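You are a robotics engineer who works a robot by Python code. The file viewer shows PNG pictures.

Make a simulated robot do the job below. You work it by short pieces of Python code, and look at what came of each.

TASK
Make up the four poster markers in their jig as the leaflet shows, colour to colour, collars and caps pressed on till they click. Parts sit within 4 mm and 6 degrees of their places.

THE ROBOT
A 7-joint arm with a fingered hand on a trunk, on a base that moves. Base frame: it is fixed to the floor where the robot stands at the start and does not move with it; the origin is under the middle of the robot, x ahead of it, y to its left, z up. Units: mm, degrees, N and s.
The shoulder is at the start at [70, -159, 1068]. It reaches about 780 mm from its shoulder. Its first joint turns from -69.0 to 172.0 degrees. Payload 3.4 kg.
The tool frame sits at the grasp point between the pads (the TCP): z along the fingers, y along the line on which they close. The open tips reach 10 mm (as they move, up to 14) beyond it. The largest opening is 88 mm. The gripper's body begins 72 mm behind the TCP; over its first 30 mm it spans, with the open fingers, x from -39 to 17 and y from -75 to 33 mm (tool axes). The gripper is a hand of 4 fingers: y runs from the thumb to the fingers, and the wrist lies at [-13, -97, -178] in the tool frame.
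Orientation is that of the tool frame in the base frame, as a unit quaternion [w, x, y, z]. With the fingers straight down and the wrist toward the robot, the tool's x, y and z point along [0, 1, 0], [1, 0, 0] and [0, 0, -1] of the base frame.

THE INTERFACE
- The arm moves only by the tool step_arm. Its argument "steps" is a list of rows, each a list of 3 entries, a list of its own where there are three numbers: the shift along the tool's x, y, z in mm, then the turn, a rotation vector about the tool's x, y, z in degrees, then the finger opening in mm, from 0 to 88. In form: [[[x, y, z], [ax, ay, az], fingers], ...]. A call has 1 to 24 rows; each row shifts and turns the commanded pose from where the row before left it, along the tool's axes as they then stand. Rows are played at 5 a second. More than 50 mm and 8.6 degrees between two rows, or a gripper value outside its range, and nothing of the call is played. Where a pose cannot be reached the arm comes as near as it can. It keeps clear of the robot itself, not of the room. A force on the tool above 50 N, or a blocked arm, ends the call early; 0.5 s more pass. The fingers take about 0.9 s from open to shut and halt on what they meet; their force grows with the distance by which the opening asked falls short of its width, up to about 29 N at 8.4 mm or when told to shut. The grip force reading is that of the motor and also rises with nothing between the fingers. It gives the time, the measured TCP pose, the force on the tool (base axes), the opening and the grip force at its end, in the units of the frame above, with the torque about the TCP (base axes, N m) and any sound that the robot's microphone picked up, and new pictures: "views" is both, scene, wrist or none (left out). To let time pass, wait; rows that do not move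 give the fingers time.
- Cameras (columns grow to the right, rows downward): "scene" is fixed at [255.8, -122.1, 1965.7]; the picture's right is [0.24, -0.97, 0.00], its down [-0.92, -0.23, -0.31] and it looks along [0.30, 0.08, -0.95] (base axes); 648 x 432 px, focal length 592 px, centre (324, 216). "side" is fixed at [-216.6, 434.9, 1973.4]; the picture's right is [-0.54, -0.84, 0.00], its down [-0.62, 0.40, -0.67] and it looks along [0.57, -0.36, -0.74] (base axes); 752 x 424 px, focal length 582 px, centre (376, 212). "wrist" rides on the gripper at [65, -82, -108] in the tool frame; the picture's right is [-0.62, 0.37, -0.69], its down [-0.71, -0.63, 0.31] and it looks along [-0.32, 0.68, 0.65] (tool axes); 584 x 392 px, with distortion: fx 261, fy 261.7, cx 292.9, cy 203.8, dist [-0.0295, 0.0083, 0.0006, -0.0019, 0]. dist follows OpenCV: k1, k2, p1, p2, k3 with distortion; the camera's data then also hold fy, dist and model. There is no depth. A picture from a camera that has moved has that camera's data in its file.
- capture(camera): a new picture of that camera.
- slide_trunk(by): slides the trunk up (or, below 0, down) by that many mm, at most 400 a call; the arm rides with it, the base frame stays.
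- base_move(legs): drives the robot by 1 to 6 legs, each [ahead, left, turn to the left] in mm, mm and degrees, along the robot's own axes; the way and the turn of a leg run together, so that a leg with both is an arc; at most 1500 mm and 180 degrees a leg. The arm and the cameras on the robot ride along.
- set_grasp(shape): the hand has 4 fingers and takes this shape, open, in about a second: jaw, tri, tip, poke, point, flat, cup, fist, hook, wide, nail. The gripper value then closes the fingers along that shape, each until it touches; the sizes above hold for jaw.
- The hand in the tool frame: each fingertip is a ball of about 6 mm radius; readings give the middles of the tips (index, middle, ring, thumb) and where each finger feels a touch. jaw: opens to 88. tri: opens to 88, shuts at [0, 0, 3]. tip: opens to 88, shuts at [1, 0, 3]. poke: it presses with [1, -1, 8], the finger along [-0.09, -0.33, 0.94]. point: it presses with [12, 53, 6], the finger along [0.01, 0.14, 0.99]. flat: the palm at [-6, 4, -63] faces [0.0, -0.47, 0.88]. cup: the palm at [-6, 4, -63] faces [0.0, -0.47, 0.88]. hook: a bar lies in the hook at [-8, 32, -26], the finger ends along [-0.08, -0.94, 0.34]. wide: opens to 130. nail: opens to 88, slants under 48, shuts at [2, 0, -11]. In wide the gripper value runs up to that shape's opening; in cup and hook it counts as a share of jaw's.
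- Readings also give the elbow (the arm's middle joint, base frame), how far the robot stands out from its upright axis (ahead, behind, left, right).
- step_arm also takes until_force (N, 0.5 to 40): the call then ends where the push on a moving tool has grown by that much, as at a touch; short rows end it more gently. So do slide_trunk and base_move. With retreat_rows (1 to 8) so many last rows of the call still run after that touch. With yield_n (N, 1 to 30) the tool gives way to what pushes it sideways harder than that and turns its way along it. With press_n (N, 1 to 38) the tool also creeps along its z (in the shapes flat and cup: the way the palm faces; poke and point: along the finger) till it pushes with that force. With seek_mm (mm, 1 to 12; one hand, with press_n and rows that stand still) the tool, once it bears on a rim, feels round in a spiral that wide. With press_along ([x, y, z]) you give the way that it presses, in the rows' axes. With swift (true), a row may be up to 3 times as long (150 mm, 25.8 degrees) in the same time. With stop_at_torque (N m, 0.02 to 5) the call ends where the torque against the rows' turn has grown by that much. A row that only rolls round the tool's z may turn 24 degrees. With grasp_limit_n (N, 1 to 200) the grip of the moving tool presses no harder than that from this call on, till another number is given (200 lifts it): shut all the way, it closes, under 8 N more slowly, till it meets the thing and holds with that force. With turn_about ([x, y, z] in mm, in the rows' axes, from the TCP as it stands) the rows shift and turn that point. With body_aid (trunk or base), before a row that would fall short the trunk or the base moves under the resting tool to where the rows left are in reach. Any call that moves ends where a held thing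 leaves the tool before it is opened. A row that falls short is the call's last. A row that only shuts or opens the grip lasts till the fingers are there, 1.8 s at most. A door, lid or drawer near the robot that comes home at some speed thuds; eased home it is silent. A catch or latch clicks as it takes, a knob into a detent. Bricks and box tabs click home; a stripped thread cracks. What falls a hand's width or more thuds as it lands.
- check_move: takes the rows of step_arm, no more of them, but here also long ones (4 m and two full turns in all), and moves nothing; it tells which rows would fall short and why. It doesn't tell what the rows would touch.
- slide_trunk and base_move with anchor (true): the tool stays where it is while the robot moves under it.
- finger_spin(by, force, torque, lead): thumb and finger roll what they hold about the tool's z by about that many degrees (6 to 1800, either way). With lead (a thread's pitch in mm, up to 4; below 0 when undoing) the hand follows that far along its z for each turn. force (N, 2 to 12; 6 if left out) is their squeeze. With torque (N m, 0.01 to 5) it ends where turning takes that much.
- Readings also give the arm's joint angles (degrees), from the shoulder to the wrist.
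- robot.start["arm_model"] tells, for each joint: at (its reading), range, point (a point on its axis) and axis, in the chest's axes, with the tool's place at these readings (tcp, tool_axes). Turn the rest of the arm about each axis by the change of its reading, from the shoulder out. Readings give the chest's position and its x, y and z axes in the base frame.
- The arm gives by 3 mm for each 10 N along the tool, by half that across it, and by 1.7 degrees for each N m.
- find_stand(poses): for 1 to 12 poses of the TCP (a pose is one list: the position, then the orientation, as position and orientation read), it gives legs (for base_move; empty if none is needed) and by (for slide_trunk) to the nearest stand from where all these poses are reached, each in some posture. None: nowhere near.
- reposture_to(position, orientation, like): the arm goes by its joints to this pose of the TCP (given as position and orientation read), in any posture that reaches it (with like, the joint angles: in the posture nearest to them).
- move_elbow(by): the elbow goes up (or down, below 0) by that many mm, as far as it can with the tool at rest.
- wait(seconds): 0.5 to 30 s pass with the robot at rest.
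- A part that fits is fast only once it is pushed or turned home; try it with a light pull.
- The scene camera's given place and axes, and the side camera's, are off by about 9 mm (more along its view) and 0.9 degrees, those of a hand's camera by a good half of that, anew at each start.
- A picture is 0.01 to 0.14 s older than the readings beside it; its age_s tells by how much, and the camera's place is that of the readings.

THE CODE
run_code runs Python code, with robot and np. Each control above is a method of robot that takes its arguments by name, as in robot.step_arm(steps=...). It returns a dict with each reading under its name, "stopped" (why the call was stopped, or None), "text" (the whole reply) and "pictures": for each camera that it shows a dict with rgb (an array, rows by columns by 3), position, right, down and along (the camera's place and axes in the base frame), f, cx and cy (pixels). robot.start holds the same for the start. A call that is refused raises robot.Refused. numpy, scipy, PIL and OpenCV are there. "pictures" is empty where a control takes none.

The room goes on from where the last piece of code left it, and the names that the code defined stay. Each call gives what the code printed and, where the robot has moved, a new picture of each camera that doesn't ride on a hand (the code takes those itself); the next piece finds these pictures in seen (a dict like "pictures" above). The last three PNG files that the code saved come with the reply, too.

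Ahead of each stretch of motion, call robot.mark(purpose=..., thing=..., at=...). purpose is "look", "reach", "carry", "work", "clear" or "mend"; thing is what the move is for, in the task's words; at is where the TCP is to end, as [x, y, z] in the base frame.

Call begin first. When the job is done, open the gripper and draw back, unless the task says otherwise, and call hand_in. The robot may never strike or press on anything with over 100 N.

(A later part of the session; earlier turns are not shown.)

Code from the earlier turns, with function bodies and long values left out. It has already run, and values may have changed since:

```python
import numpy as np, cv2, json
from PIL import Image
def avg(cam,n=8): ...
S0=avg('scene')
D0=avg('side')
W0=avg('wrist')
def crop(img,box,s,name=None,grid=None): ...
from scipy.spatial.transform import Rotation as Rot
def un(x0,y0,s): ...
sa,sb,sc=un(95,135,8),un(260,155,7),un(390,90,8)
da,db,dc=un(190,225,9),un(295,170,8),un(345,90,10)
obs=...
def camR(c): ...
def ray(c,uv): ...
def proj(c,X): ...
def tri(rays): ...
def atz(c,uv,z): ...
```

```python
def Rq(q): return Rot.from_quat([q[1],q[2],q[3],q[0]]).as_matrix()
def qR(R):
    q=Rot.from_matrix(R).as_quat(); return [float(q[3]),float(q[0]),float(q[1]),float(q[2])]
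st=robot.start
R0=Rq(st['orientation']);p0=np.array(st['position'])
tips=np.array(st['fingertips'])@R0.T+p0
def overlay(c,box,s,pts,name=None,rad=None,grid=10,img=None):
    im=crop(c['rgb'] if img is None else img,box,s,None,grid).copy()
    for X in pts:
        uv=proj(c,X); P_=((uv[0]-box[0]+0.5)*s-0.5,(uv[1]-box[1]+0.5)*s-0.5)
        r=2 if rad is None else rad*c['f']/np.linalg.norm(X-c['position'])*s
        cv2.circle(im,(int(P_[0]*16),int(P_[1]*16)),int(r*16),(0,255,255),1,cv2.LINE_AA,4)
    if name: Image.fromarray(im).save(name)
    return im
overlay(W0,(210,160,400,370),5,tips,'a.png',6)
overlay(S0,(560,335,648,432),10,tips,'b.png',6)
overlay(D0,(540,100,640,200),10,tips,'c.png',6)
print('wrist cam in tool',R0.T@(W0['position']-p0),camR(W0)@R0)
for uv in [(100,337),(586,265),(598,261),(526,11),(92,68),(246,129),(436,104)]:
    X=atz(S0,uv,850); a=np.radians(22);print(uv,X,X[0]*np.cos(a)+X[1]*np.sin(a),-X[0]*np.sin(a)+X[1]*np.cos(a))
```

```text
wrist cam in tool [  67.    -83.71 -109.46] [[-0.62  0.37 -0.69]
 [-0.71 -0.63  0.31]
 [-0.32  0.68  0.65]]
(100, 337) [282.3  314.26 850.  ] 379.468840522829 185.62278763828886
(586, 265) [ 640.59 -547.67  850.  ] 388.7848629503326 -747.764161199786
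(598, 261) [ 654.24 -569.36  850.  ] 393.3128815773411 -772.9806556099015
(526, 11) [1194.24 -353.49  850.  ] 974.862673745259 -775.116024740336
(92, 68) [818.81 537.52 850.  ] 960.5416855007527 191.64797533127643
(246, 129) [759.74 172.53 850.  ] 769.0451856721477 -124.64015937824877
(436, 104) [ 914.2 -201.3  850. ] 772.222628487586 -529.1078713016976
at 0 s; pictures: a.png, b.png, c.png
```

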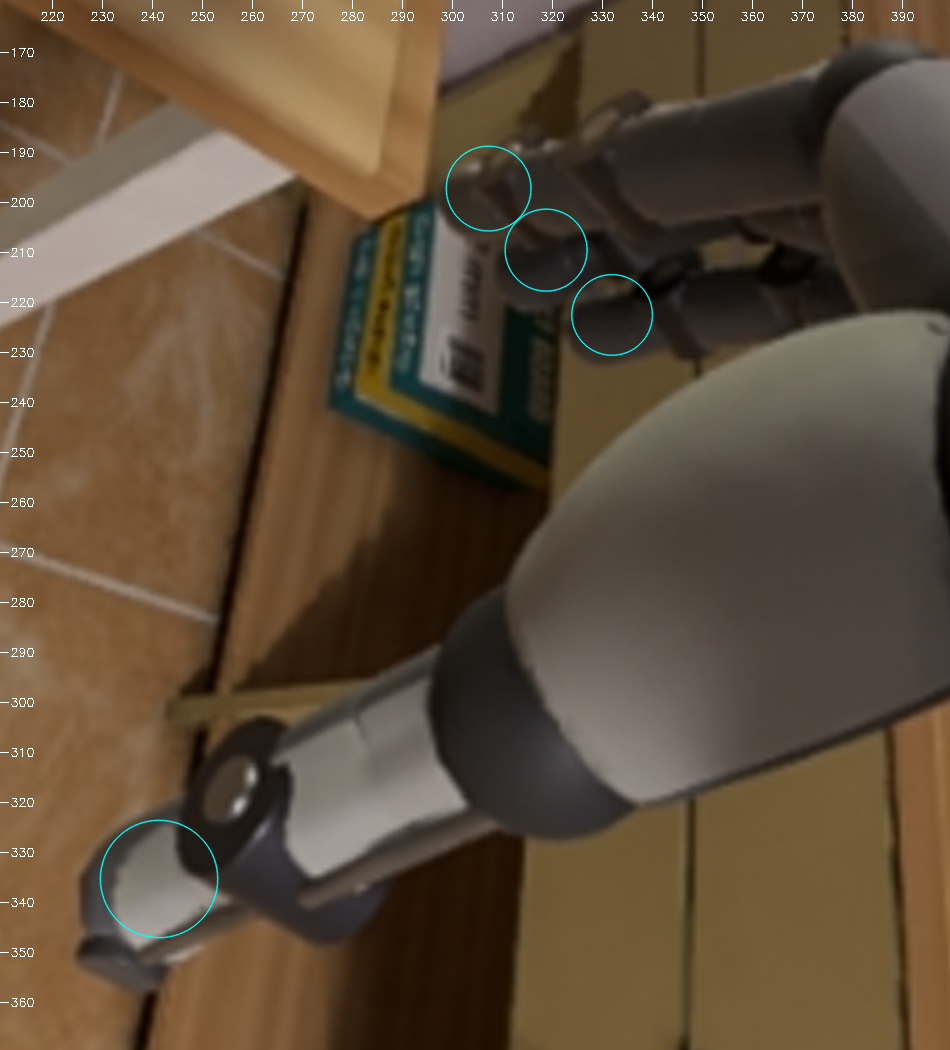

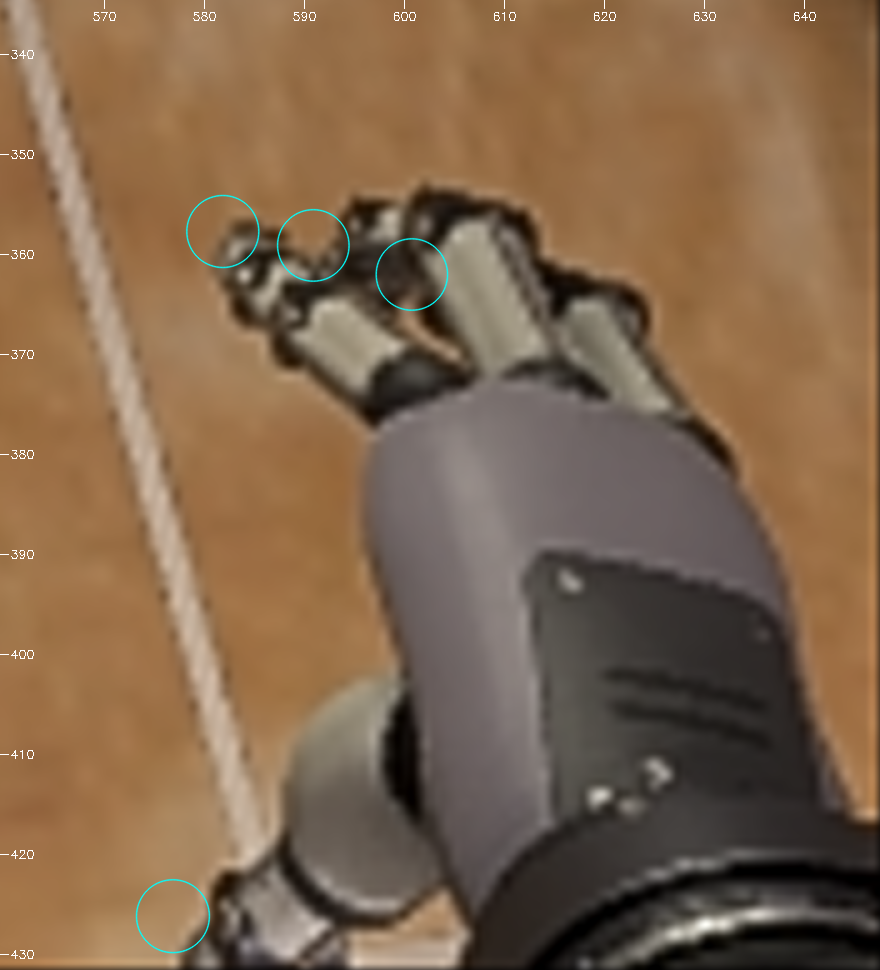

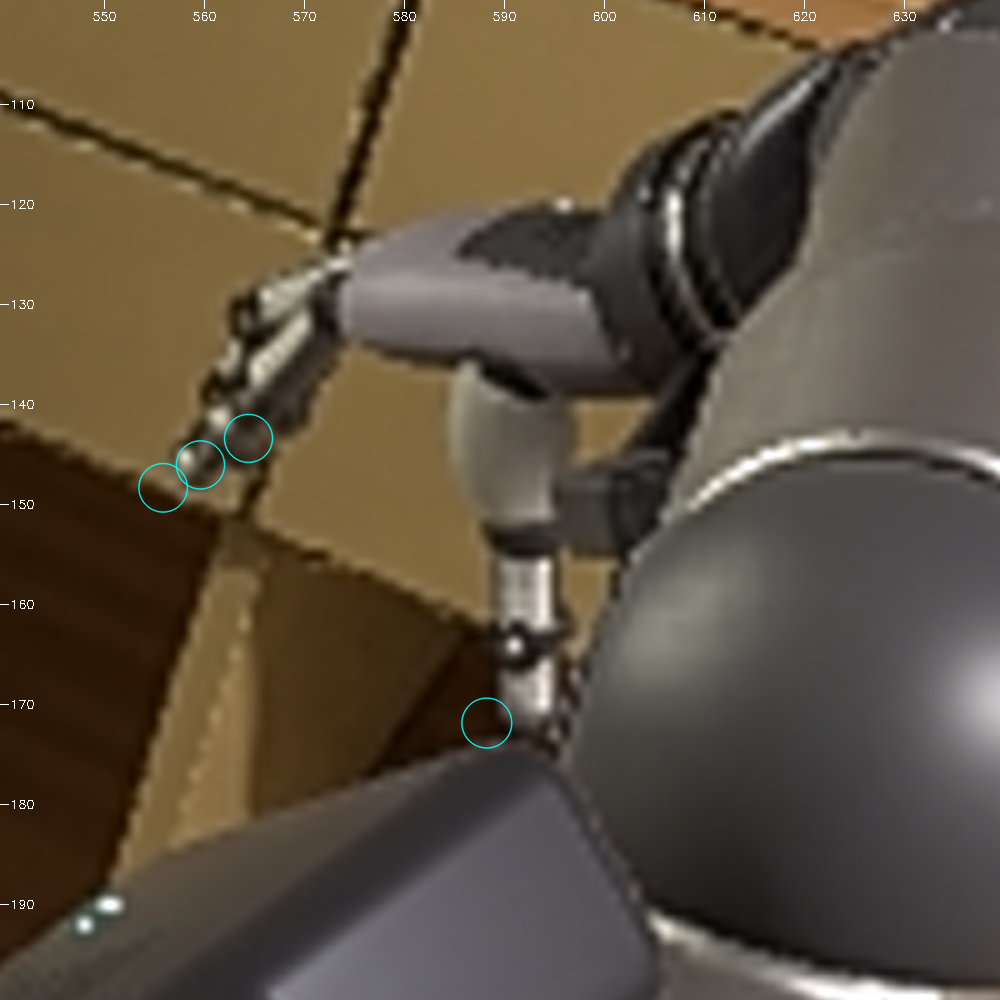

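```python
am=st['arm_model']
AX=np.array(am['axis']);AX/=np.linalg.norm(AX,axis=1)[:,None];PT=np.array(am['point']);Q0=np.array(am['at']);RG=np.array(am['range'])
TCP0=np.array(am['tcp']);TA0=np.array(am['tool_axes']).T
def rotm(a,t):
    K=np.array([[0,-a[2],a[1]],[a[2],0,-a[0]],[-a[1],a[0],0]]);return np.eye(3)+np.sin(t)*K+(1-np.cos(t))*K@K
def fk(q,full=False):
    R=np.eye(3);t=np.zeros(3);ax=[];pt=[]
    for i in range(7):
        ax.append(R@AX[i]);pt.append(R@PT[i]+t)
        Ri=rotm(AX[i],np.radians(q[i]-Q0[i]));t=R@(PT[i]-Ri@PT[i])+t;R=R@Ri
    p=R@TCP0+t;Rt=R@TA0
    return (p,Rt,np.array(ax),np.array(pt)) if full else (p,Rt)
def Rdown(yaw):
    a=np.radians(yaw);y=np.array([np.cos(a),np.sin(a),0]);z=np.array([0,0,-1.]);return np.array([np.cross(y,z),y,z]).T
MID=RG.mean(1);HALF=(RG[:,1]-RG[:,0])/2
def ik(p,R,q0,it=80):
    q=np.array(q0,float)
    for k in range(it):
        pc,Rc,ax,pt=fk(q,True)
        e=np.r_[p-pc,200*Rot.from_matrix(R@Rc.T).as_rotvec()]
        J=np.r_[np.cross(ax,pc-pt).T,200*ax.T]
        Ji=J.T@np.linalg.inv(J@J.T+100*np.eye(6))
        s=(q-MID)/HALF
        dq=Ji@e*min(1,80/ (np.linalg.norm(e)+1e-9))
        if k<it-15: dq+=(np.eye(7)-np.linalg.pinv(J)@J)@(-0.15*s**5)
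        q=np.clip(q+np.degrees(dq),RG[:,0],RG[:,1])
    pc,Rc=fk(q);e=np.r_[p-pc,200*Rot.from_matrix(R@Rc.T).as_rotvec()]
    return q,np.linalg.norm(e)
print(Rdown(0))
PTS={k:tri([ray(S0,a),ray(D0,b)])[0] for k,(a,b) in obs.items()}
a22=np.radians(22);U=np.array([np.cos(a22),np.sin(a22),0]);V=np.array([-np.sin(a22),np.cos(a22),0])
for k in PTS: print(k,round(PTS[k]@U),round(PTS[k]@V),round(PTS[k][2]))
poses=[]
for k,yaw in [('bY',45),('capB',45),('colY',0),('capR',0),('hR',22),('hB',22),('capY',22)]:
    poses.append(list(map(float,PTS[k]))+qR(Rdown(yaw)))
r=robot.find_stand(poses=poses);print(r['text'])
poses=[]
for k,yaw in [('bY',22),('capB',22),('colY',22),('capR',22),('hR',22),('hB',22),('capY',22)]:
    poses.append(list(map(float,PTS[k]))+qR(Rdown(yaw)))
r=robot.find_stand(poses=poses);print(r['text'])
crop(D0['rgb'],(380,180,752,424),3.5,'a.png',20);
```

```text
[[-0.  1.  0.]
 [ 1.  0.  0.]
 [ 0.  0. -1.]]
bY 644 123 949
bB 644 60 948
bR 645 -4 949
bG 644 -68 951
capB 720 61 893
colG 594 93 886
colB 556 -96 885
hR 479 -178 882
hY 478 -247 884
hG 479 -316 883
hB 479 -385 884
j1 515 -144 882
j2 514 -418 887
j3 428 -420 883
j4 427 -145 880
n1 626 -184 883
n2 626 -248 885
n3 626 -311 886
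n4 626 -374 886
capY 452 -471 888
capG 655 -441 896
capR 602 -694 898
colR 706 -503 894
colY 716 -716 899
cG 645 -489 959
cR 644 -551 961
cB 645 -616 959
cY 643 -676 965
legs: None
by: None
legs: None
by: None
at 0 s; pictures: scene, side, a.png
```

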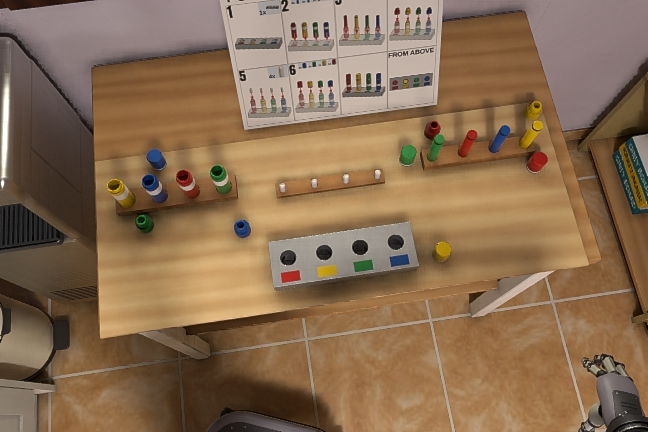

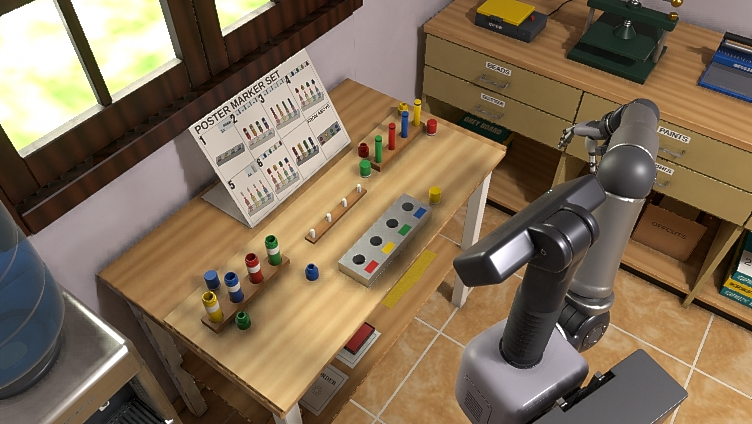

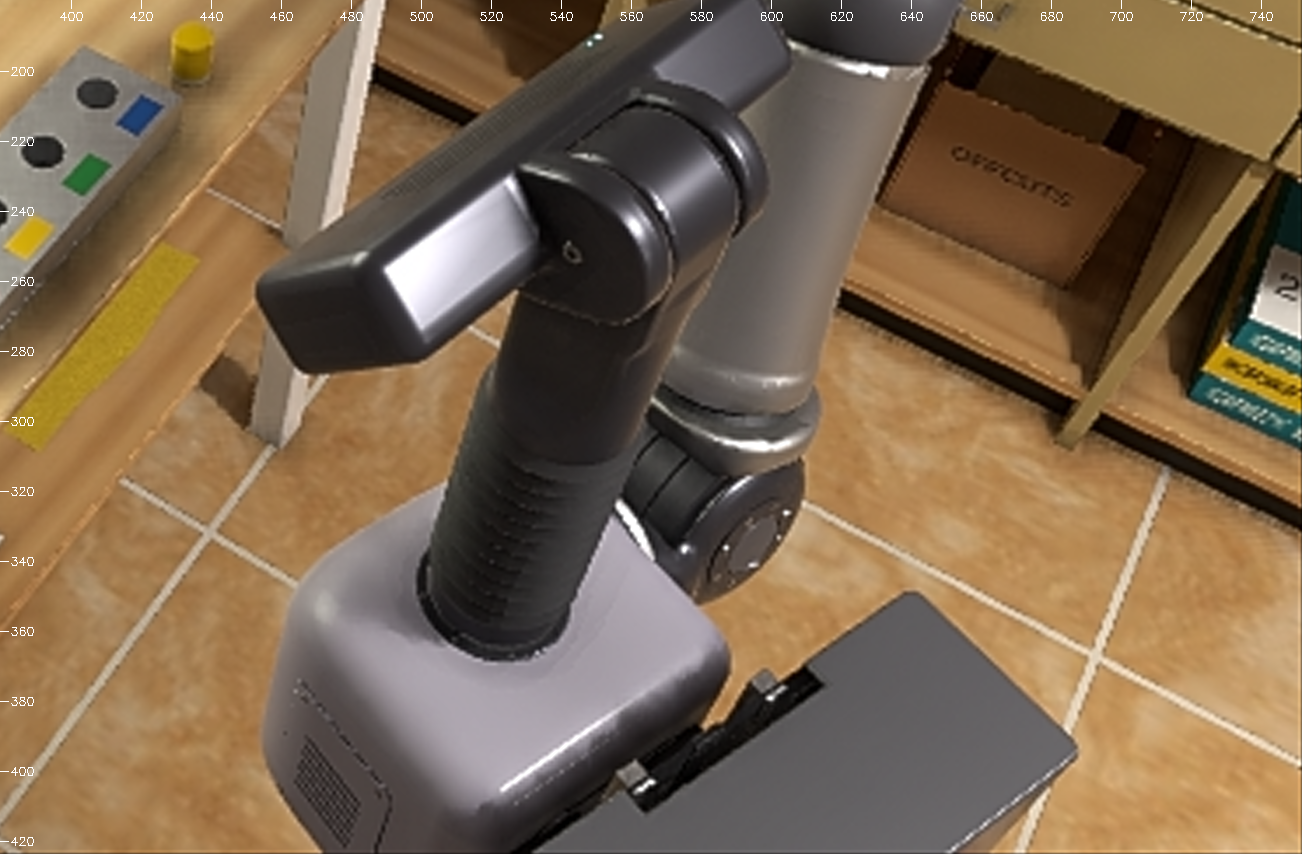

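```python
import time
SH=PT[1];WR_T=TA0.T@(PT[5]-TCP0);print('wrist in tool',WR_T)
for e in [2,10,20,30,40,60,90,120,130,140,144]:
    q=Q0.copy();q[3]=e;p,R,ax,pt=fk(q,True);print(e,round(np.linalg.norm(pt[5]-SH)),end='; ')
print()
def Rz(d): return rotm([0,0,1],np.radians(d))
def tochest(p,R,stand):
    x,y,h,z=stand; M=Rz(h).T; return M@(p-np.array([x,y,z])),M@R
def stand_from(su,sv,h,z):
    S=su*U+sv*V; b=S-Rz(h)@np.array([SH[0],SH[1],0]); return (b[0],b[1],h,z)
def test(stand,items,verbose=True):
    worst=1e9
    for k,z,yaws in items:
        best=None
        for yaw in yaws:
            P_=PTS[k].copy();P_[2]=z
            p,R=tochest(P_,Rdown(yaw),stand)
            q,e=ik(p,R,Q0,60); m=np.min(np.minimum(q-RG[:,0],RG[:,1]-q)) if e<1 else -e
            if best is None or m>best[0]: best=(m,yaw,q)
        worst=min(worst,best[0])
        if verbose: print('  ',k,z,'m %.0f yaw %d'%best[:2],best[2].round())
    return worst
items=[('bY',935,[45,60]),('bY',1000,[45,60]),('capB',875,[45,60]),('colY',865,[-10,-20]),('cY',1000,[-10,-20]),('capR',875,[-10,-25]),
('hR',930,[22,45,60]),('hB',930,[22,45,60]),('hG',1060,[22,45,60]),('hG',930,[22,45,60]),('capY',875,[0,22,45]),('n3',875,[22])]
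t=time.time()
for s in [(200,-320,22,1068),(205,-320,45,1000)]:
    sd=stand_from(*s);print(s,np.round(sd),'base u',np.r_[sd[:2],0]@U);test(sd,items)
print(time.time()-t)
```

```text
wrist in tool [ -12.62  -96.86 -177.89]
2 573; 10 575; 20 573; 30 567; 40 557; 60 524; 90 445; 120 336; 130 294; 140 250; 144 231; 
(200, -320, 22, 1068) [ 182. -102.   22. 1068.] base u 130.10000000000002
   bY 935 m -13 yaw 60 [122. -23.  51.  56. -55. -38.  34.]
   bY 1000 m -1 yaw 60 [126. -23.  57.  51. -51. -47.  29.]
   capB 875 m -2 yaw 60 [112. -23.  34.  46. -33. -31.  11.]
   colY 865 m 41 yaw -20 [104.  22. -51.  43.  58. -37. -18.]
   cY 1000 m 32 yaw -10 [133.   9. -58.  76.  63. -43. -46.]
   capR 875 m 39 yaw -25 [129.  16. -47.  88.  73. -19. -52.]
   hR 930 m -8 yaw 22 [140.  32.  59. 144.  76.  67. -67.]
   hB 930 m 5 yaw 60 [ 163.   -9.  -38.  139.   78.  -54. -134.]
   hG 1060 m -94 yaw 60 [170. -23. -33. 135.  65. -72. -98.]
   hG 930 m -10 yaw 60 [ 170.  -13.  -22.  144.   86.  -45. -128.]
   capY 875 m 7 yaw 45 [ 145.    0.  -54.  137.   92.  -61. -148.]
   n3 875 m 23 yaw 22 [141.  40.  25. 121.  64.  38. -92.]
(205, -320, 45, 1000) [ 149. -158.   45. 1000.] base u 79.27285045800954
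   bY 935 m 9 yaw 60 [130. -14.  21.  53. -18. -40.  16.]
   bY 1000 m 8 yaw 60 [131. -15.  20.  41. -12. -52.  12.]
   capB 875 m 11 yaw 60 [120. -12.   1.  47.  11. -36.  -9.]
   colY 865 m 43 yaw -20 [116.  41. -69.  45.  59. -44. -18.]
   cY 1000 m 37 yaw -20 [133.  21. -87.  70.  64. -54. -30.]
   capR 875 m 41 yaw -25 [129.  24. -77.  88.  78. -37. -47.]
   hR 930 m -153 yaw 60 [170. -11.  -7. 144.  55. -27. -67.]
   hB 930 m 5 yaw 60 [ 151.  -18.  -74.  136.   74.  -77. -123.]
   hG 1060 m -53 yaw 60 [170. -23. -61. 124.  57. -79. -88.]
   hG 930 m -2 yaw 60 [ 170.  -23.  -52.  142.   72.  -59. -110.]
   capY 875 m 7 yaw 45 [ 141.    0.  -85.  137.   84.  -76. -136.]
   n3 875 m 12 yaw 22 [158.  -3. -28. 122.  78. -12. -72.]
4.368606328964233
at 0 s; pictures: none, as the robot has not moved
```

```python
itemsL=[('bY',935,[45]),('bY',1000,[45]),('capB',875,[40]),('colG',865,[45]),('colB',865,[30]),
('hR',930,[22]),('hR',1080,[22]),('hY',930,[22]),('hY',1080,[22]),('hB',930,[22]),('hB',1080,[22]),('n1',875,[22]),('n4',875,[22])]
itemsR=[('colY',865,[-3]),('cY',1000,[0]),('cG',1080,[15]),('capR',875,[0]),('capY',875,[22]),
('hR',930,[35]),('hR',1080,[35]),('hY',930,[30]),('hY',1080,[30]),('hG',1080,[22]),('hB',930,[22]),('hB',1080,[22])]
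for s in [(115,-130,35,1068),(115,-130,35,1200),(115,-130,22,1150)]:
    sd=stand_from(*s);print(s,np.round(sd),'base u',np.r_[sd[:2],0]@U);test(sd,itemsL)
for s in [(110,-500,45,1068),(110,-500,45,1150)]:
    sd=stand_from(*s);print(s,np.round(sd),'base u',np.r_[sd[:2],0]@U);test(sd,itemsR)
print('now shoulder',(SH+[0,0,0])@U,SH@V)
```

```text
(115, -130, 35, 1068) [   8.   11.   35. 1068.] base u 11.551721834090868
   bY 935 m 11 yaw 45 [134. -12.   3.  74.  11. -22.  -5.]
   bY 1000 m 13 yaw 45 [139. -10.   6.  70.   4. -31.  -1.]
   capB 875 m 14 yaw 40 [115.  -9. -12.  52.  28. -27. -18.]
   colG 865 m 11 yaw 45 [136. -12.   4.  94.  50.  -6. -45.]
   colB 865 m 27 yaw 30 [ 143.   49.   17.  117.   65.   35. -101.]
   hR 930 m -26 yaw 22 [170.  16. -22. 134.  51.   4. -67.]
   hR 1080 m -13 yaw 22 [170. -23. -43. 121.  57. -46. -56.]
   hY 930 m 15 yaw 22 [ 152.   -7.  -48.  129.   97.  -38. -106.]
   hY 1080 m 1 yaw 22 [156. -22. -64. 116.  69. -59. -72.]
   hB 930 m 31 yaw 22 [ 139.   10.  -67.  109.   90.  -55. -106.]
   hB 1080 m 23 yaw 22 [142.   0. -82.  97.  75. -73. -84.]
   n1 875 m 31 yaw 22 [139.  12. -19.  98.  69.  -9. -73.]
   n4 875 m 39 yaw 22 [131.  28. -38.  75.  65. -33. -78.]
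(115, -130, 35, 1200) [   8.   11.   35. 1200.] base u 11.551721834090868
   bY 935 m 7 yaw 45 [117. -16.  -2.  72.  36.  -9. -27.]
   bY 1000 m 9 yaw 45 [126. -14.   0.  75.  21. -15. -14.]
   capB 875 m 13 yaw 40 [ 93. -10. -20.  39.  42. -21. -24.]
   colG 865 m 38 yaw 45 [106.  15.  33.  86.  55.  25. -85.]
   colB 865 m 36 yaw 30 [116.  46.  23. 108.  32.  33. -73.]
   hR 930 m 13 yaw 22 [154.  51. -12. 131.  27.  33. -65.]
   hR 1080 m 6 yaw 22 [164. -10. -32. 133.  92. -24. -95.]
   hY 930 m 12 yaw 22 [158.  45. -28. 126.   2.  20. -42.]
   hY 1080 m 13 yaw 22 [ 153.  -10.  -50.  128.   92.  -40. -100.]
   hB 930 m 22 yaw 22 [ 148.   39.  -46.  106.   98.  -26. -137.]
   hB 1080 m 31 yaw 22 [ 139.    8.  -69.  108.   88.  -57. -103.]
   n1 875 m 53 yaw 22 [117.  46.  16.  90.  51.  19. -87.]
   n4 875 m 55 yaw 22 [115.  45. -12.  67.  59. -17. -88.]
(115, -130, 22, 1150) [  32.   42.   22. 1150.] base u 45.099999999999994
   bY 935 m 1 yaw 45 [127. -22.  12.  74.   5. -12.  -2.]
   bY 1000 m 6 yaw 45 [134. -17.  18.  74.  -7. -20.   7.]
   capB 875 m 5 yaw 40 [105. -18.  -0.  47.  13. -20. -10.]
   colG 865 m 27 yaw 45 [114.   4.  37.  90.  65.  25. -92.]
   colB 865 m 31 yaw 30 [117.  40.  34. 113.  45.  36. -88.]
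   hR 930 m 10 yaw 22 [154.  26.  -4. 134.  22.  21. -46.]
   hR 1080 m -20 yaw 22 [170. -18. -22. 130.  71. -30. -73.]
   hY 930 m 9 yaw 22 [161.  41. -14. 129.  33.  16. -74.]
   hY 1080 m 5 yaw 22 [165. -13. -36. 125.  73. -37. -84.]
   hB 930 m 18 yaw 22 [ 152.   32.  -35.  109.   79.  -20. -120.]
   hB 1080 m 21 yaw 22 [146.  -2. -60. 105.  77. -58. -95.]
   n1 875 m 46 yaw 22 [124.  27.  12.  94.  59.  13. -86.]
   n4 875 m 51 yaw 22 [119.  29. -15.  72.  60. -21. -84.]
(110, -500, 45, 1068) [ 129. -361.   45. 1068.] base u -15.727149541990459
   colY 865 m 45 yaw -3 [106.  25. -53.  47.  60. -35. -20.]
   cY 1000 m 29 yaw 0 [131.   6. -62.  79.  62. -41. -34.]
   cG 1080 m 14 yaw 15 [144.  -9. -46.  79.  42. -45. -18.]
   capR 875 m 35 yaw 0 [135.  18. -46.  94.  80. -17. -66.]
   capY 875 m 3 yaw 22 [166.  26. -13. 141.  42.  27. -50.]
   hR 930 m 1 yaw 35 [154. -22.  13. 103. -28. -16.  60.]
   hR 1080 m 9 yaw 35 [161.  -1.  28.  91. -40. -46.  57.]
   hY 930 m -3 yaw 30 [159. -23.   6. 114.  -1. -10.  36.]
   hY 1080 m -2 yaw 30 [170.  -0.  18. 102. -34. -41.  53.]
   hG 1080 m -68 yaw 22 [170.  -2.   8. 111. -27. -37.  49.]
   hB 930 m 6 yaw 22 [164. -13.  -8. 130.  71.  -1. -47.]
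   hB 1080 m -87 yaw 22 [170. -22. -15. 119.  24. -33.  -3.]
(110, -500, 45, 1150) [ 129. -361.   45. 1150.] base u -15.727149541990459
   colY 865 m 38 yaw -3 [ 94.  28. -46.  40.  63. -29. -19.]
   cY 1000 m 34 yaw 0 [128.  11. -52.  83.  67. -28. -43.]
   cG 1080 m 16 yaw 15 [141.  -7. -39.  88.  45. -30. -23.]
   capR 875 m 31 yaw 0 [139.  44. -25.  91.  58.   8. -67.]
   capY 875 m 5 yaw 22 [ 165.  105.   -3.  137.   32.   76. -106.]
   hR 930 m 32 yaw 35 [127.   9.  38. 103.  76.  45. -72.]
   hR 1080 m 12 yaw 35 [158. -10.  21.  99. -38. -30.  62.]
   hY 930 m -38 yaw 30 [146. -23.   0. 114. 137.  -4. -94.]
   hY 1080 m 4 yaw 30 [166. -13.  11. 111. -23. -22.  50.]
   hG 1080 m -11 yaw 22 [170. -15.   2. 119. -11. -19.  41.]
   hB 930 m 14 yaw 22 [147.  25.   9. 130.  55.  38. -53.]
   hB 1080 m -28 yaw 22 [170. -17. -11. 126.  24. -16.  -1.]
now shoulder 5.959455608578665 -171.84558443221454
at 0 s; pictures: none, as the robot has not moved
```

```python
pz,Rz0,axz,ptz=fk(np.zeros(7),True);print(axz,ptz,pz,Rz0,sep='\n')
# first-guess check with the robot's own solver
def rows_between(p,R,p2,R2,g,n=1):
    rv=Rot.from_matrix(R.T@R2).as_rotvec();rows=[];Rc=R.copy()
    for i in range(n):
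        d=Rc.T@((p2-p)/n);rows.append([d.round(3).tolist(),np.degrees(rv/n).round(4).tolist(),g]);Rc=Rc@Rot.from_rotvec(rv/n).as_matrix()
    return rows
def emu(stand,wps):
    p,R=p0,R0;rows=[]
    for P_,yaw in wps:
        pc,Rc=tochest(np.array(P_,float),Rdown(yaw),stand);pc=pc+[0,0,1068]
        rows+=rows_between(p,R,pc,Rc,50);p,R=pc,Rc
    return robot.check_move(steps=rows)
def at(k,z): return np.r_[PTS[k][:2],z]
sd=stand_from(115,-130,35,1200)
r=emu(sd,[(at('n4',1080),22),(at('bR',1010),35),(at('bR',935),35),(at('bR',1010),35),(at('hR',1010),22),(at('hR',930),22),(at('hR',1080),22)]);print(r)
```

```text
[[ 0. -1.  0.]
 [-1. -0. -0.]
 [ 0. -0. -1.]
 [ 0.  1. -0.]
 [ 0. -0. -1.]
 [-0. -1.  0.]
 [ 0. -0. -1.]]
[[  69.9   -90.5     0.4 ]
 [  69.9  -157.1     0.51]
 [  69.86 -157.24  -83.44]
 [  41.27 -157.6  -279.26]
 [  69.75 -157.72 -372.75]
 [  69.84 -157.99 -571.51]
 [  69.84 -158.07 -626.57]]
[  40.15 -145.68 -771.89]
[[ 0.   0.8 -0.6]
 [ 1.  -0.  -0. ]
 [-0.  -0.6 -0.8]]
{'stopped': None, 'text': 'every row is in reach\nfingertips at the last pose, as now bent (base frame): [[462.0, -290.0, 947.0], [460.0, -304.0, 946.0], [457.0, -318.0, 949.0], [364.0, -273.0, 948.0]]', 'every row is in reach': '', 'fingertips at the last pose, as now bent (base frame)': [[462.0, -290.0, 947.0], [460.0, -304.0, 946.0], [457.0, -318.0, 949.0], [364.0, -273.0, 948.0]], 'pictures': {}}
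at 0 s; pictures: scene, side
```

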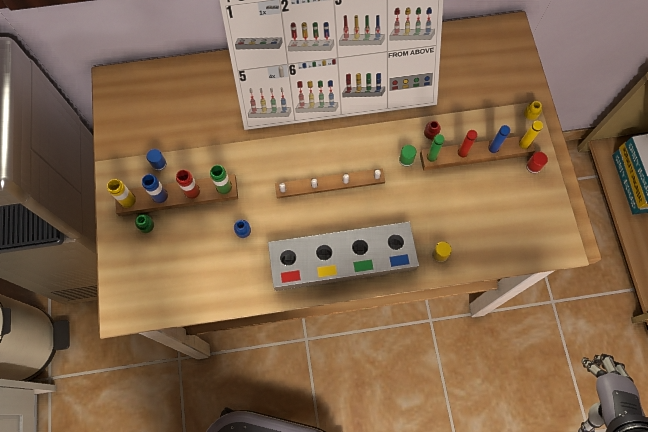

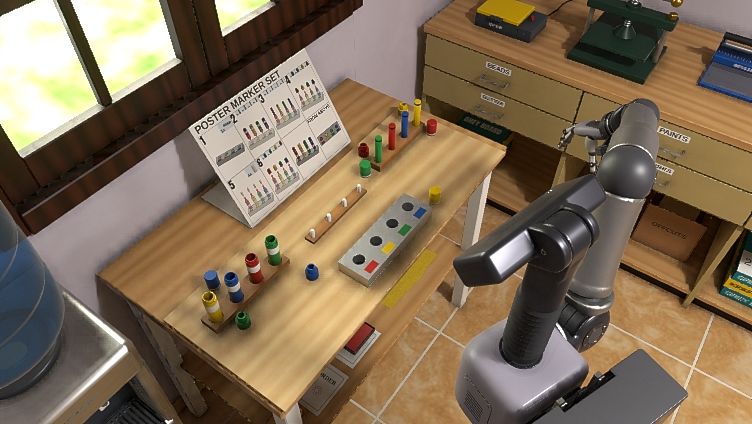

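```python
E0=ptz[3]-SH;W0z=ptz[5]-SH
q4s=np.linspace(10,144,500);Ws=np.array([E0+rotm(axz[3],np.radians(a))@(W0z-E0) for a in q4s]);Wd=np.linalg.norm(Ws,axis=1)
SW=np.radians(np.arange(0,360,4.))
def aik(p,R):
    W=p+R@WR_T-SH;d=np.linalg.norm(W)
    if d>Wd[0] or d<Wd[-1]: return None
    q4=np.interp(-d,-Wd,q4s);R4=rotm(axz[3],np.radians(q4));w=E0+R4@(W0z-E0)
    a=np.cross(w,W);ang=np.arctan2(np.linalg.norm(a),w@W);Rr=rotm(a/np.linalg.norm(a),ang)
    Rs=Rot.from_rotvec(np.outer(SW,W/d))*Rot.from_matrix(Rr)
    e=-Rs.as_euler('YXZ',degrees=True)
    Rw=(Rs*Rot.from_matrix(R4)).inv()*Rot.from_matrix(R@Rz0.T)
    f=-Rw.as_euler('ZYZ',degrees=True)
    wr=lambda x:(x+180)%360-180
    e2=np.c_[wr(e[:,0]+180),wr(180-e[:,1]),wr(e[:,2]+180)];f2=np.c_[wr(f[:,0]+180),-f[:,1],wr(f[:,2]+180)]
    Q=np.concatenate([np.c_[A,np.full(len(SW),q4),B] for A in(e,e2) for B in(f,f2)])
    m=np.minimum(Q-RG[:,0],RG[:,1]-Q);m[:,3]=min(144-q4,q4-20)
    m=m.min(1)
    return Q,m
def margin(stand,P_,yaw):
    p,R=tochest(np.array(P_,float),Rdown(yaw),stand);r=aik(p,R)
    if r is None: return -50,None
    i=np.argmax(r[1]);return r[1][i],r[0][i]
import warnings;warnings.filterwarnings('ignore')
print(margin((0,0,0,1068),p0,0))
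jig=[(k,z) for k in('hR','hY','hG','hB') for z in(935,1070)]
L=[('bY',935),('bY',1000),('capB',875),('colG',865),('colB',865)]
Rr_=[('colY',865),('cY',1000),('capR',875),('capY',875),('cG',1070)]
def score(stand,items):
    out=[]
    for k,z in items:
        ys=[22,37,52] if k[0]=='h' else [-10,5,22,37,52]
        out.append(max(margin(stand,at(k,z),y)[0] for y in ys))
    return out
import itertools
for name,items,svs in(('L',L+jig,[-100,-180,-260]),('R',Rr_+jig,[-330,-400,-470])):
    res=[]
    for su,sv,h,z in itertools.product([70,100,130,160],svs,[25,45,65],[1068,1140,1210]):
        sc_=score(stand_from(su,sv,h,z),items);res.append((min(sc_),su,sv,h,z,np.round(sc_)))
    res.sort(key=lambda r:-r[0]);print(name)
    for r in res[:10]:print(r)
```

```text
(np.float64(26.791727690300434), array([143.21,   4.23, -78.67,  94.04,  74.23, -76.81, -94.81]))
L
(np.float64(23.608542707477923), 100, -100, 45, 1068, array([54., 50., 29., 52., 36., 24., 27., 32., 25., 38., 28., 42., 35.]))
(np.float64(23.608542707477923), 100, -100, 65, 1068, array([54., 49., 29., 52., 36., 24., 24., 32., 30., 37., 36., 41., 32.]))
(np.float64(23.60854270747791), 100, -100, 25, 1068, array([44., 42., 29., 52., 36., 24., 34., 32., 32., 44., 27., 48., 29.]))
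(np.float64(23.16499404745403), 100, -100, 65, 1140, array([54., 54., 25., 56., 39., 23., 25., 32., 33., 39., 35., 44., 37.]))
(np.float64(23.164994047454016), 100, -100, 25, 1140, array([44., 44., 25., 52., 39., 23., 27., 32., 33., 43., 40., 51., 41.]))
(np.float64(23.164994047454016), 100, -100, 45, 1140, array([54., 54., 25., 55., 39., 23., 27., 32., 35., 42., 35., 46., 38.]))
(np.float64(17.171876550349836), 130, -100, 25, 1068, array([48., 46., 44., 43., 28., 17., 28., 26., 20., 38., 28., 46., 27.]))
(np.float64(17.171876550349836), 130, -100, 45, 1068, array([60., 55., 44., 47., 28., 17., 25., 26., 26., 35., 27., 39., 33.]))
(np.float64(17.171876550349836), 130, -100, 65, 1068, array([56., 50., 44., 44., 28., 17., 24., 26., 28., 33., 34., 39., 30.]))
(np.float64(16.951859993990283), 130, -100, 25, 1210, array([46., 48., 32., 52., 38., 20., 17., 29., 26., 40., 37., 49., 46.]))
R
(np.float64(10.816212416395754), 100, -470, 45, 1068, array([11., 45., 53., 11., 43., 40., 42., 29., 37., 20., 31., 17., 28.]))
(np.float64(10.816212416395619), 100, -470, 25, 1068, array([11., 49., 62., 11., 48., 37., 42., 29., 37., 20., 31., 17., 28.]))
(np.float64(10.816212416395619), 100, -470, 65, 1068, array([11., 50., 56., 11., 37., 39., 36., 29., 32., 20., 27., 17., 22.]))
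(np.float64(9.670907295964042), 130, -470, 25, 1210, array([14., 61., 61., 15., 54., 34., 32., 26., 23., 17., 13., 13., 10.]))
(np.float64(9.670907295964014), 130, -470, 45, 1210, array([14., 55., 57., 15., 54., 38., 35., 26., 23., 17., 13., 13., 10.]))
(np.float64(9.670907295964014), 130, -470, 65, 1210, array([14., 56., 61., 15., 48., 38., 35., 26., 23., 17., 13., 13., 10.]))
(np.float64(7.6758143698335175), 130, -470, 65, 1140, array([27., 52., 56.,  8., 42., 34., 35., 22., 26., 13., 17.,  9., 14.]))
(np.float64(7.675814369833489), 130, -470, 25, 1140, array([27., 59., 61.,  8., 55., 31., 35., 22., 26., 13., 17.,  9., 14.]))
(np.float64(7.675814369833489), 130, -470, 45, 1140, array([27., 48., 53.,  8., 49., 34., 37., 22., 26., 13., 17.,  9., 14.]))
(np.float64(7.4981622665860606), 130, -400, 25, 1068, array([ 7., 48., 60., 10., 44., 23., 33., 13., 25., 10., 22., 10., 22.]))
at 0 s; pictures: none, as the robot has not moved
```

```python
def trip(k,z,zc,yaw,h,zh,yh): return [(at(k,zc),yaw),(at(k,z),yaw),(at(k,zc),yaw),(at(h,zc),yh),(at(h,zh),yh),(at(h,zc),yh)]
def short(r): return r['text'].split('\nfingertips')[0][:400]
for z in (1068,1140,1210):
    for sd,name in (((0,0,35,z),'L0'),(stand_from(105,-110,35,z),'L1')):
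        print(name,np.round(sd))
        w=trip('bG',935,1000,35,'hG',935,22)+trip('bR',935,1000,35,'hR',935,22)+trip('bY',935,1000,45,'hY',935,22)
        print('  ',short(emu(sd,w)))
        w=trip('colG',865,1030,45,'hG',960,22)+trip('capB',875,1050,40,'hB',990,22)+trip('n1',875,1030,22,'hR',980,22)
        print('  ',short(emu(sd,w)))
    sd=stand_from(112,-470,35,z);print('R',np.round(sd))
    w=trip('cG',950,1080,15,'hG',955,22)+trip('cR',950,1080,15,'hR',955,35)+trip('cY',950,1080,0,'hY',955,30)
    print('  ',short(emu(sd,w)))
    w=trip('colY',865,1030,0,'hY',960,22)+trip('capR',875,1050,0,'hR',990,35)+trip('capY',875,1050,22,'hY',990,22)
    print('  ',short(emu(sd,w)))
```

```text
L0 [   0    0   35 1068]
   would fall short: row 10, 11, 12, 13 (row 10: the arm would meet the robot's body; short by 57.0 mm and 3.0 degrees; another posture of the arm reaches the last pose; with body_aid the robot looks for a place from which the rows are in reach)
   would fall short: row 1 (row 1: the arm would meet the robot's body; short by 85.0 mm and 2.0 degrees; another posture of the arm reaches the last pose; with body_aid the robot looks for a place from which the rows are in reach)
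L1 [  -9.   26.   35. 1068.]
   would fall short: row 10, 12, 13 (row 10: the arm would meet the robot's body; short by 30.0 mm and 2.0 degrees; another posture of the arm reaches the last pose; with body_aid the robot looks for a place from which the rows are in reach)
   would fall short: row 1 (row 1: the arm would meet the robot's body; short by 33.0 mm and 1.0 degrees; another posture of the arm reaches the last pose; with body_aid the robot looks for a place from which the rows are in reach)
R [ 133. -305.   35. 1068.]
   would fall short: row 4 (row 4: the arm would meet the robot's body; short by 169.0 mm and 5.0 degrees; another posture of the arm reaches the last pose; with body_aid the robot looks for a place from which the rows are in reach)
   would fall short: row 4 (row 4: the arm would meet the robot's body; short by 271.0 mm and 11.0 degrees; another posture of the arm reaches the last pose; with body_aid the robot looks for a place from which the rows are in reach)
L0 [   0    0   35 1140]
   would fall short: row 10, 16 (row 10: joint 1 at its end (1 is at the shoulder); short by 5.0 mm and 0.0 degrees; another posture of the arm reaches the last pose; with body_aid the robot looks for a place from which the rows are in reach)
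   would fall short: row 1 (row 1: the arm would meet the robot's body; short by 41.0 mm and 1.0 degrees; another posture of the arm reaches the last pose; with body_aid the robot looks for a place from which the rows are in reach)
L1 [  -9.   26.   35. 1140.]
   would fall short: row 13 (row 13: the arm would meet the robot's body; short by 75.0 mm and 5.0 degrees; another posture of the arm reaches the last pose; with body_aid the robot looks for a place from which the rows are in reach)
   would fall short: row 1 (row 1: the arm would meet the robot's body; short by 19.0 mm and 0.0 degrees; another posture of the arm reaches the last pose; with body_aid the robot looks for a place from which the rows are in reach)
R [ 133. -305.   35. 1140.]
   would fall short: row 4 (row 4: the arm would meet the robot's body; short by 119.0 mm and 4.0 degrees; another posture of the arm reaches the last pose; with body_aid the robot looks for a place from which the rows are in reach)
   would fall short: row 4 (row 4: the arm would meet the robot's body; short by 211.0 mm and 9.0 degrees; another posture of the arm reaches the last pose; with body_aid the robot looks for a place from which the rows are in reach)
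L0 [   0    0   35 1210]
   every row is in reach
   would fall short: row 1 (row 1: the arm would meet the robot's body; short by 29.0 mm and 1.0 degrees; another posture of the arm reaches the last pose; with body_aid the robot looks for a place from which the rows are in reach)
L1 [  -9.   26.   35. 1210.]
   every row is in reach
   every row is in reach
R [ 133. -305.   35. 1210.]
   would fall short: row 4 (row 4: the arm would meet the robot's body; short by 98.0 mm and 2.0 degrees; another posture of the arm reaches the last pose; with body_aid the robot looks for a place from which the rows are in reach)
   would fall short: row 2, 16 (row 2: the arm is stretched; short by 9.0 mm and 0.0 degrees; another posture of the arm reaches the last pose; with body_aid the robot looks for a place from which the rows are in reach)
at 0 s; pictures: scene, side
```

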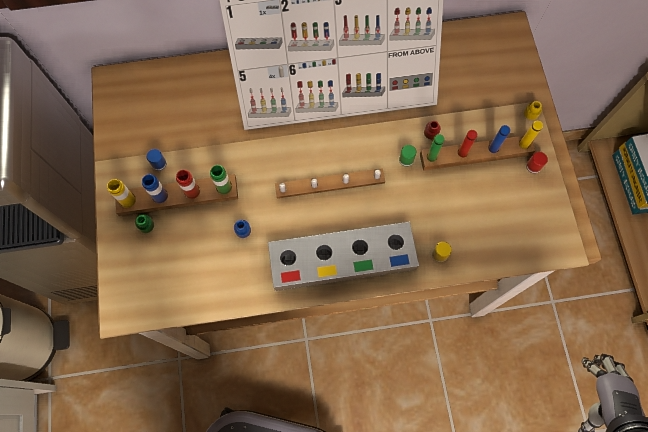

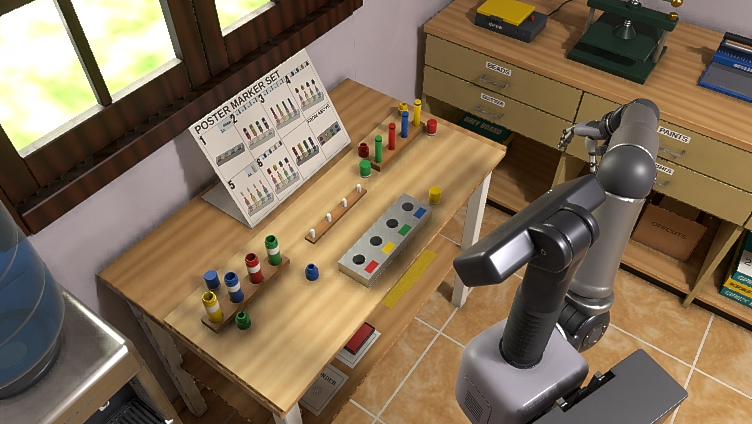

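```python
import re
def short2(r):
    t=r['text'].split('\nfingertips')[0]
    return 'ok' if t.startswith('every') else t[18:].split('; another')[0][:110]
for h in (50,65,80):
  for z in (1140,1210):
    sd=stand_from(105,-110,h,z)
    print('L',np.round(sd))
    w=trip('bG',935,1000,35,'hG',935,22)+trip('bR',935,1000,35,'hR',935,22)+trip('bY',935,1000,45,'hY',935,22)
    print('  ',short2(emu(sd,w)))
    w=trip('colG',865,1030,45,'hG',960,22)+trip('capB',875,1050,40,'hB',990,22)+trip('n1',875,1030,22,'hR',980,22)
    print('  ',short2(emu(sd,w)))
    sd=stand_from(118,-480,h,z);print('R',np.round(sd))
    w=trip('cG',950,1080,15,'hG',955,30)+trip('cR',950,1080,15,'hR',955,45)+trip('cY',950,1080,0,'hY',955,40)
    print('  ',short2(emu(sd,w)))
    w=trip('colY',865,1030,0,'hY',960,40)+trip('capR',875,1050,0,'hR',990,45)+trip('capY',875,1050,22,'hY',990,40)
    print('  ',short2(emu(sd,w)))
```

```text
L [ -27.  -15.   50. 1140.]
   ok
   ok
R [ 124. -353.   50. 1140.]
   row 4, 5, 6, 7, 11 (row 4: the arm would meet the robot's body; short by 109.0 mm and 7.0 degrees
   row 4, 13, 14, 15, 16, 18 (row 4: the arm would meet the robot's body; short by 45.0 mm and 3.0 degrees
L [ -27.  -15.   50. 1210.]
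   ok
   ok
R [ 124. -353.   50. 1210.]
   row 4, 11 (row 4: the arm would meet the robot's body; short by 6.0 mm and 0.0 degrees
   ok
L [ -33.  -60.   65. 1140.]
   ok
   ok
R [ 117. -398.   65. 1140.]
   row 4, 5, 6, 7, 16, 18 (row 4: the arm would meet the robot's body; short by 91.0 mm and 6.0 degrees
   row 4, 13, 14, 15, 16, 17 (row 4: the arm would meet the robot's body; short by 23.0 mm and 2.0 degrees
L [ -33.  -60.   65. 1210.]
   ok
   ok
R [ 117. -398.   65. 1210.]
   row 11 (row 11: the arm would meet the robot's body; short by 30.0 mm and 0.0 degrees
   row 10 (row 10: the arm would meet the robot's body; short by 13.0 mm and 1.0 degrees
L [ -28. -104.   80. 1140.]
   ok
   ok
R [ 122. -442.   80. 1140.]
   row 4, 11 (row 4: the arm would meet the robot's body; short by 9.0 mm and 1.0 degrees
   row 10, 13 (row 10: the arm would meet the robot's body; short by 60.0 mm and 5.0 degrees
L [ -28. -104.   80. 1210.]
   ok
   ok
R [ 122. -442.   80. 1210.]
   ok
   ok
at 0 s; pictures: scene, side
```

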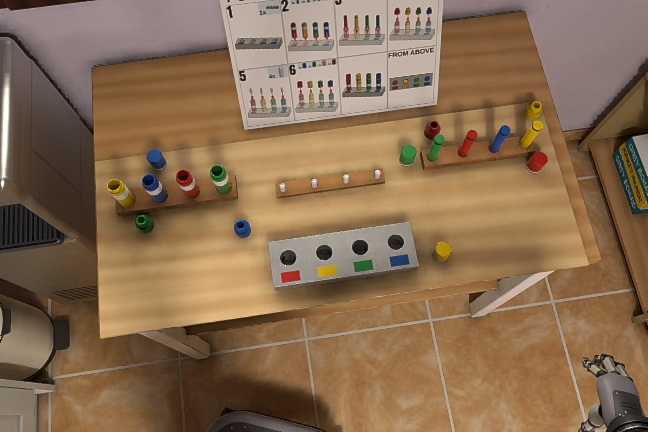

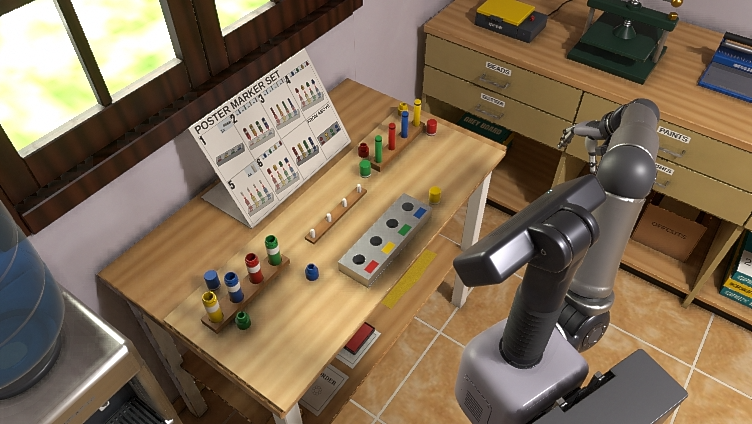

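```python
LOG=[]
def upd(r):
    global cur
    cur=r; LOG.append({k:v for k,v in r.items() if k!='pictures'}); return r
def pose(r=None):
    r=r or cur; return np.array(r['position'],float),Rq(r['orientation'])
VIEWS={}
def snap(name,cams=('wrist',),n=4):
    out={}
    for c in cams:
        p=avg(c,n); p['state']={k:v for k,v in cur.items() if k!='pictures'}; VIEWS[name+'_'+c]=p; out[c]=p
    if 'wrist' in out:
        P_,R_=pose();w=out['wrist'];print('cam in tool',R_.T@(w['position']-P_),np.degrees(Rot.from_matrix((camR(w)@R_)@(camR(W0)@R0).T).as_rotvec()))
    return out
upd(st)
for nm,c in(('0_scene',S0),('0_side',D0),('0_wrist',W0)):
    c['state']=LOG[0];VIEWS[nm]=c
def leg_to(x,y,h):
    x0,y0,h0=cur['robot x, y, heading'];th=np.radians(h-h0);d=(Rz(h0).T@np.array([x-x0,y-y0,0]))[:2]
    if abs(th)>1e-3:
        Vm=np.array([[np.sin(th),-(1-np.cos(th))],[1-np.cos(th),np.sin(th)]])/th;d=np.linalg.solve(Vm,d)
    return [float(d[0]),float(d[1]),float(h-h0)]
SL=stand_from(108,-110,70,1210);print(SL)
lg=leg_to(*SL[:3]);print(lg)
robot.mark(purpose='reach',thing='green barrel',at=[622,178,1000])
r=upd(robot.set_grasp(shape='tri'));print(r['text'])
snap('1')
r=upd(robot.base_move(legs=[[lg[0]*0.55,lg[1]*0.55,lg[2]*0.55]]));print(r['text'])
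v=snap('2',('wrist','scene','side'))
crop(v['wrist']['rgb'],(0,0,584,392),2.3,'a.png',50);
```

```text
(np.float64(-30.190337174967055), np.float64(-73.48586158990054), 70, 1210)
[-70.47777481985855, -45.15261181608832, 70.0]
time: 0.9
position: [374.8, -480.9, 1064.3]
orientation: [-0.002, 0.707, 0.707, -0.001]
ft_force: [-1.9, -0.6, -0.6]
wrist_torque: [-0.01, -0.01, 0.01]
finger_gap: 86.1
gripper_force: 0.0
shape: tri
fingertips: [[7.1, 48.9, 1.5], [-7.1, 49.8, 3.5], [-21.5, -5.6, -43.2], [1.2, -49.5, 1.4]]
joint angles: [169.4, 13.7, -57.8, 94.9, 41.6, -54.4, -79.4]
elbow: [133.5, -249.6, 1327.6]
trunk travel left (down, up): [-690.0, 150.0]
robot x, y, heading: [-0.3, -0.8, 0.0]
stands out: [438.0, 225.0, 227.0, 538.0]
chest position: [0.8, -1.7, 1068.4]
chest axes: [[1.0, 0.0, -0.0001], [0.0, 1.0, 0.0016], [0.0001, -0.0016, 1.0]]
cam in tool [  66.95  -83.86 -109.35] [-0.04 -0.07 -0.01]
time: 3.1
position: [562.0, -182.2, 1063.7]
orientation: [-0.001, 0.439, 0.899, 0.0]
ft_force: [-0.8, 0.1, -0.8]
wrist_torque: [-0.01, 0.03, -0.02]
finger_gap: 86.1
gripper_force: 0.0
shape: tri
fingertips: [[7.1, 48.9, 1.5], [-7.1, 49.8, 3.5], [-21.1, -5.6, -45.9], [1.2, -49.5, 1.4]]
joint angles: [169.3, 13.7, -57.8, 94.9, 41.6, -54.4, -79.4]
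elbow: [228.7, -150.5, 1325.2]
trunk travel left (down, up): [-690.0, 150.0]
robot x, y, heading: [-34.3, -36.0, 38.0]
stands out: [438.0, 247.0, 265.0, 539.0]
chest position: [-28.4, -35.4, 1068.9]
chest axes: [[0.7874, 0.6165, -0.0003], [-0.6165, 0.7874, 0.002], [0.0015, -0.0014, 1.0]]
cam in tool [  65.07  -82.15 -108.21] [0.04 0.07 0.21]
at 3 s; pictures: scene, side, a.png
```

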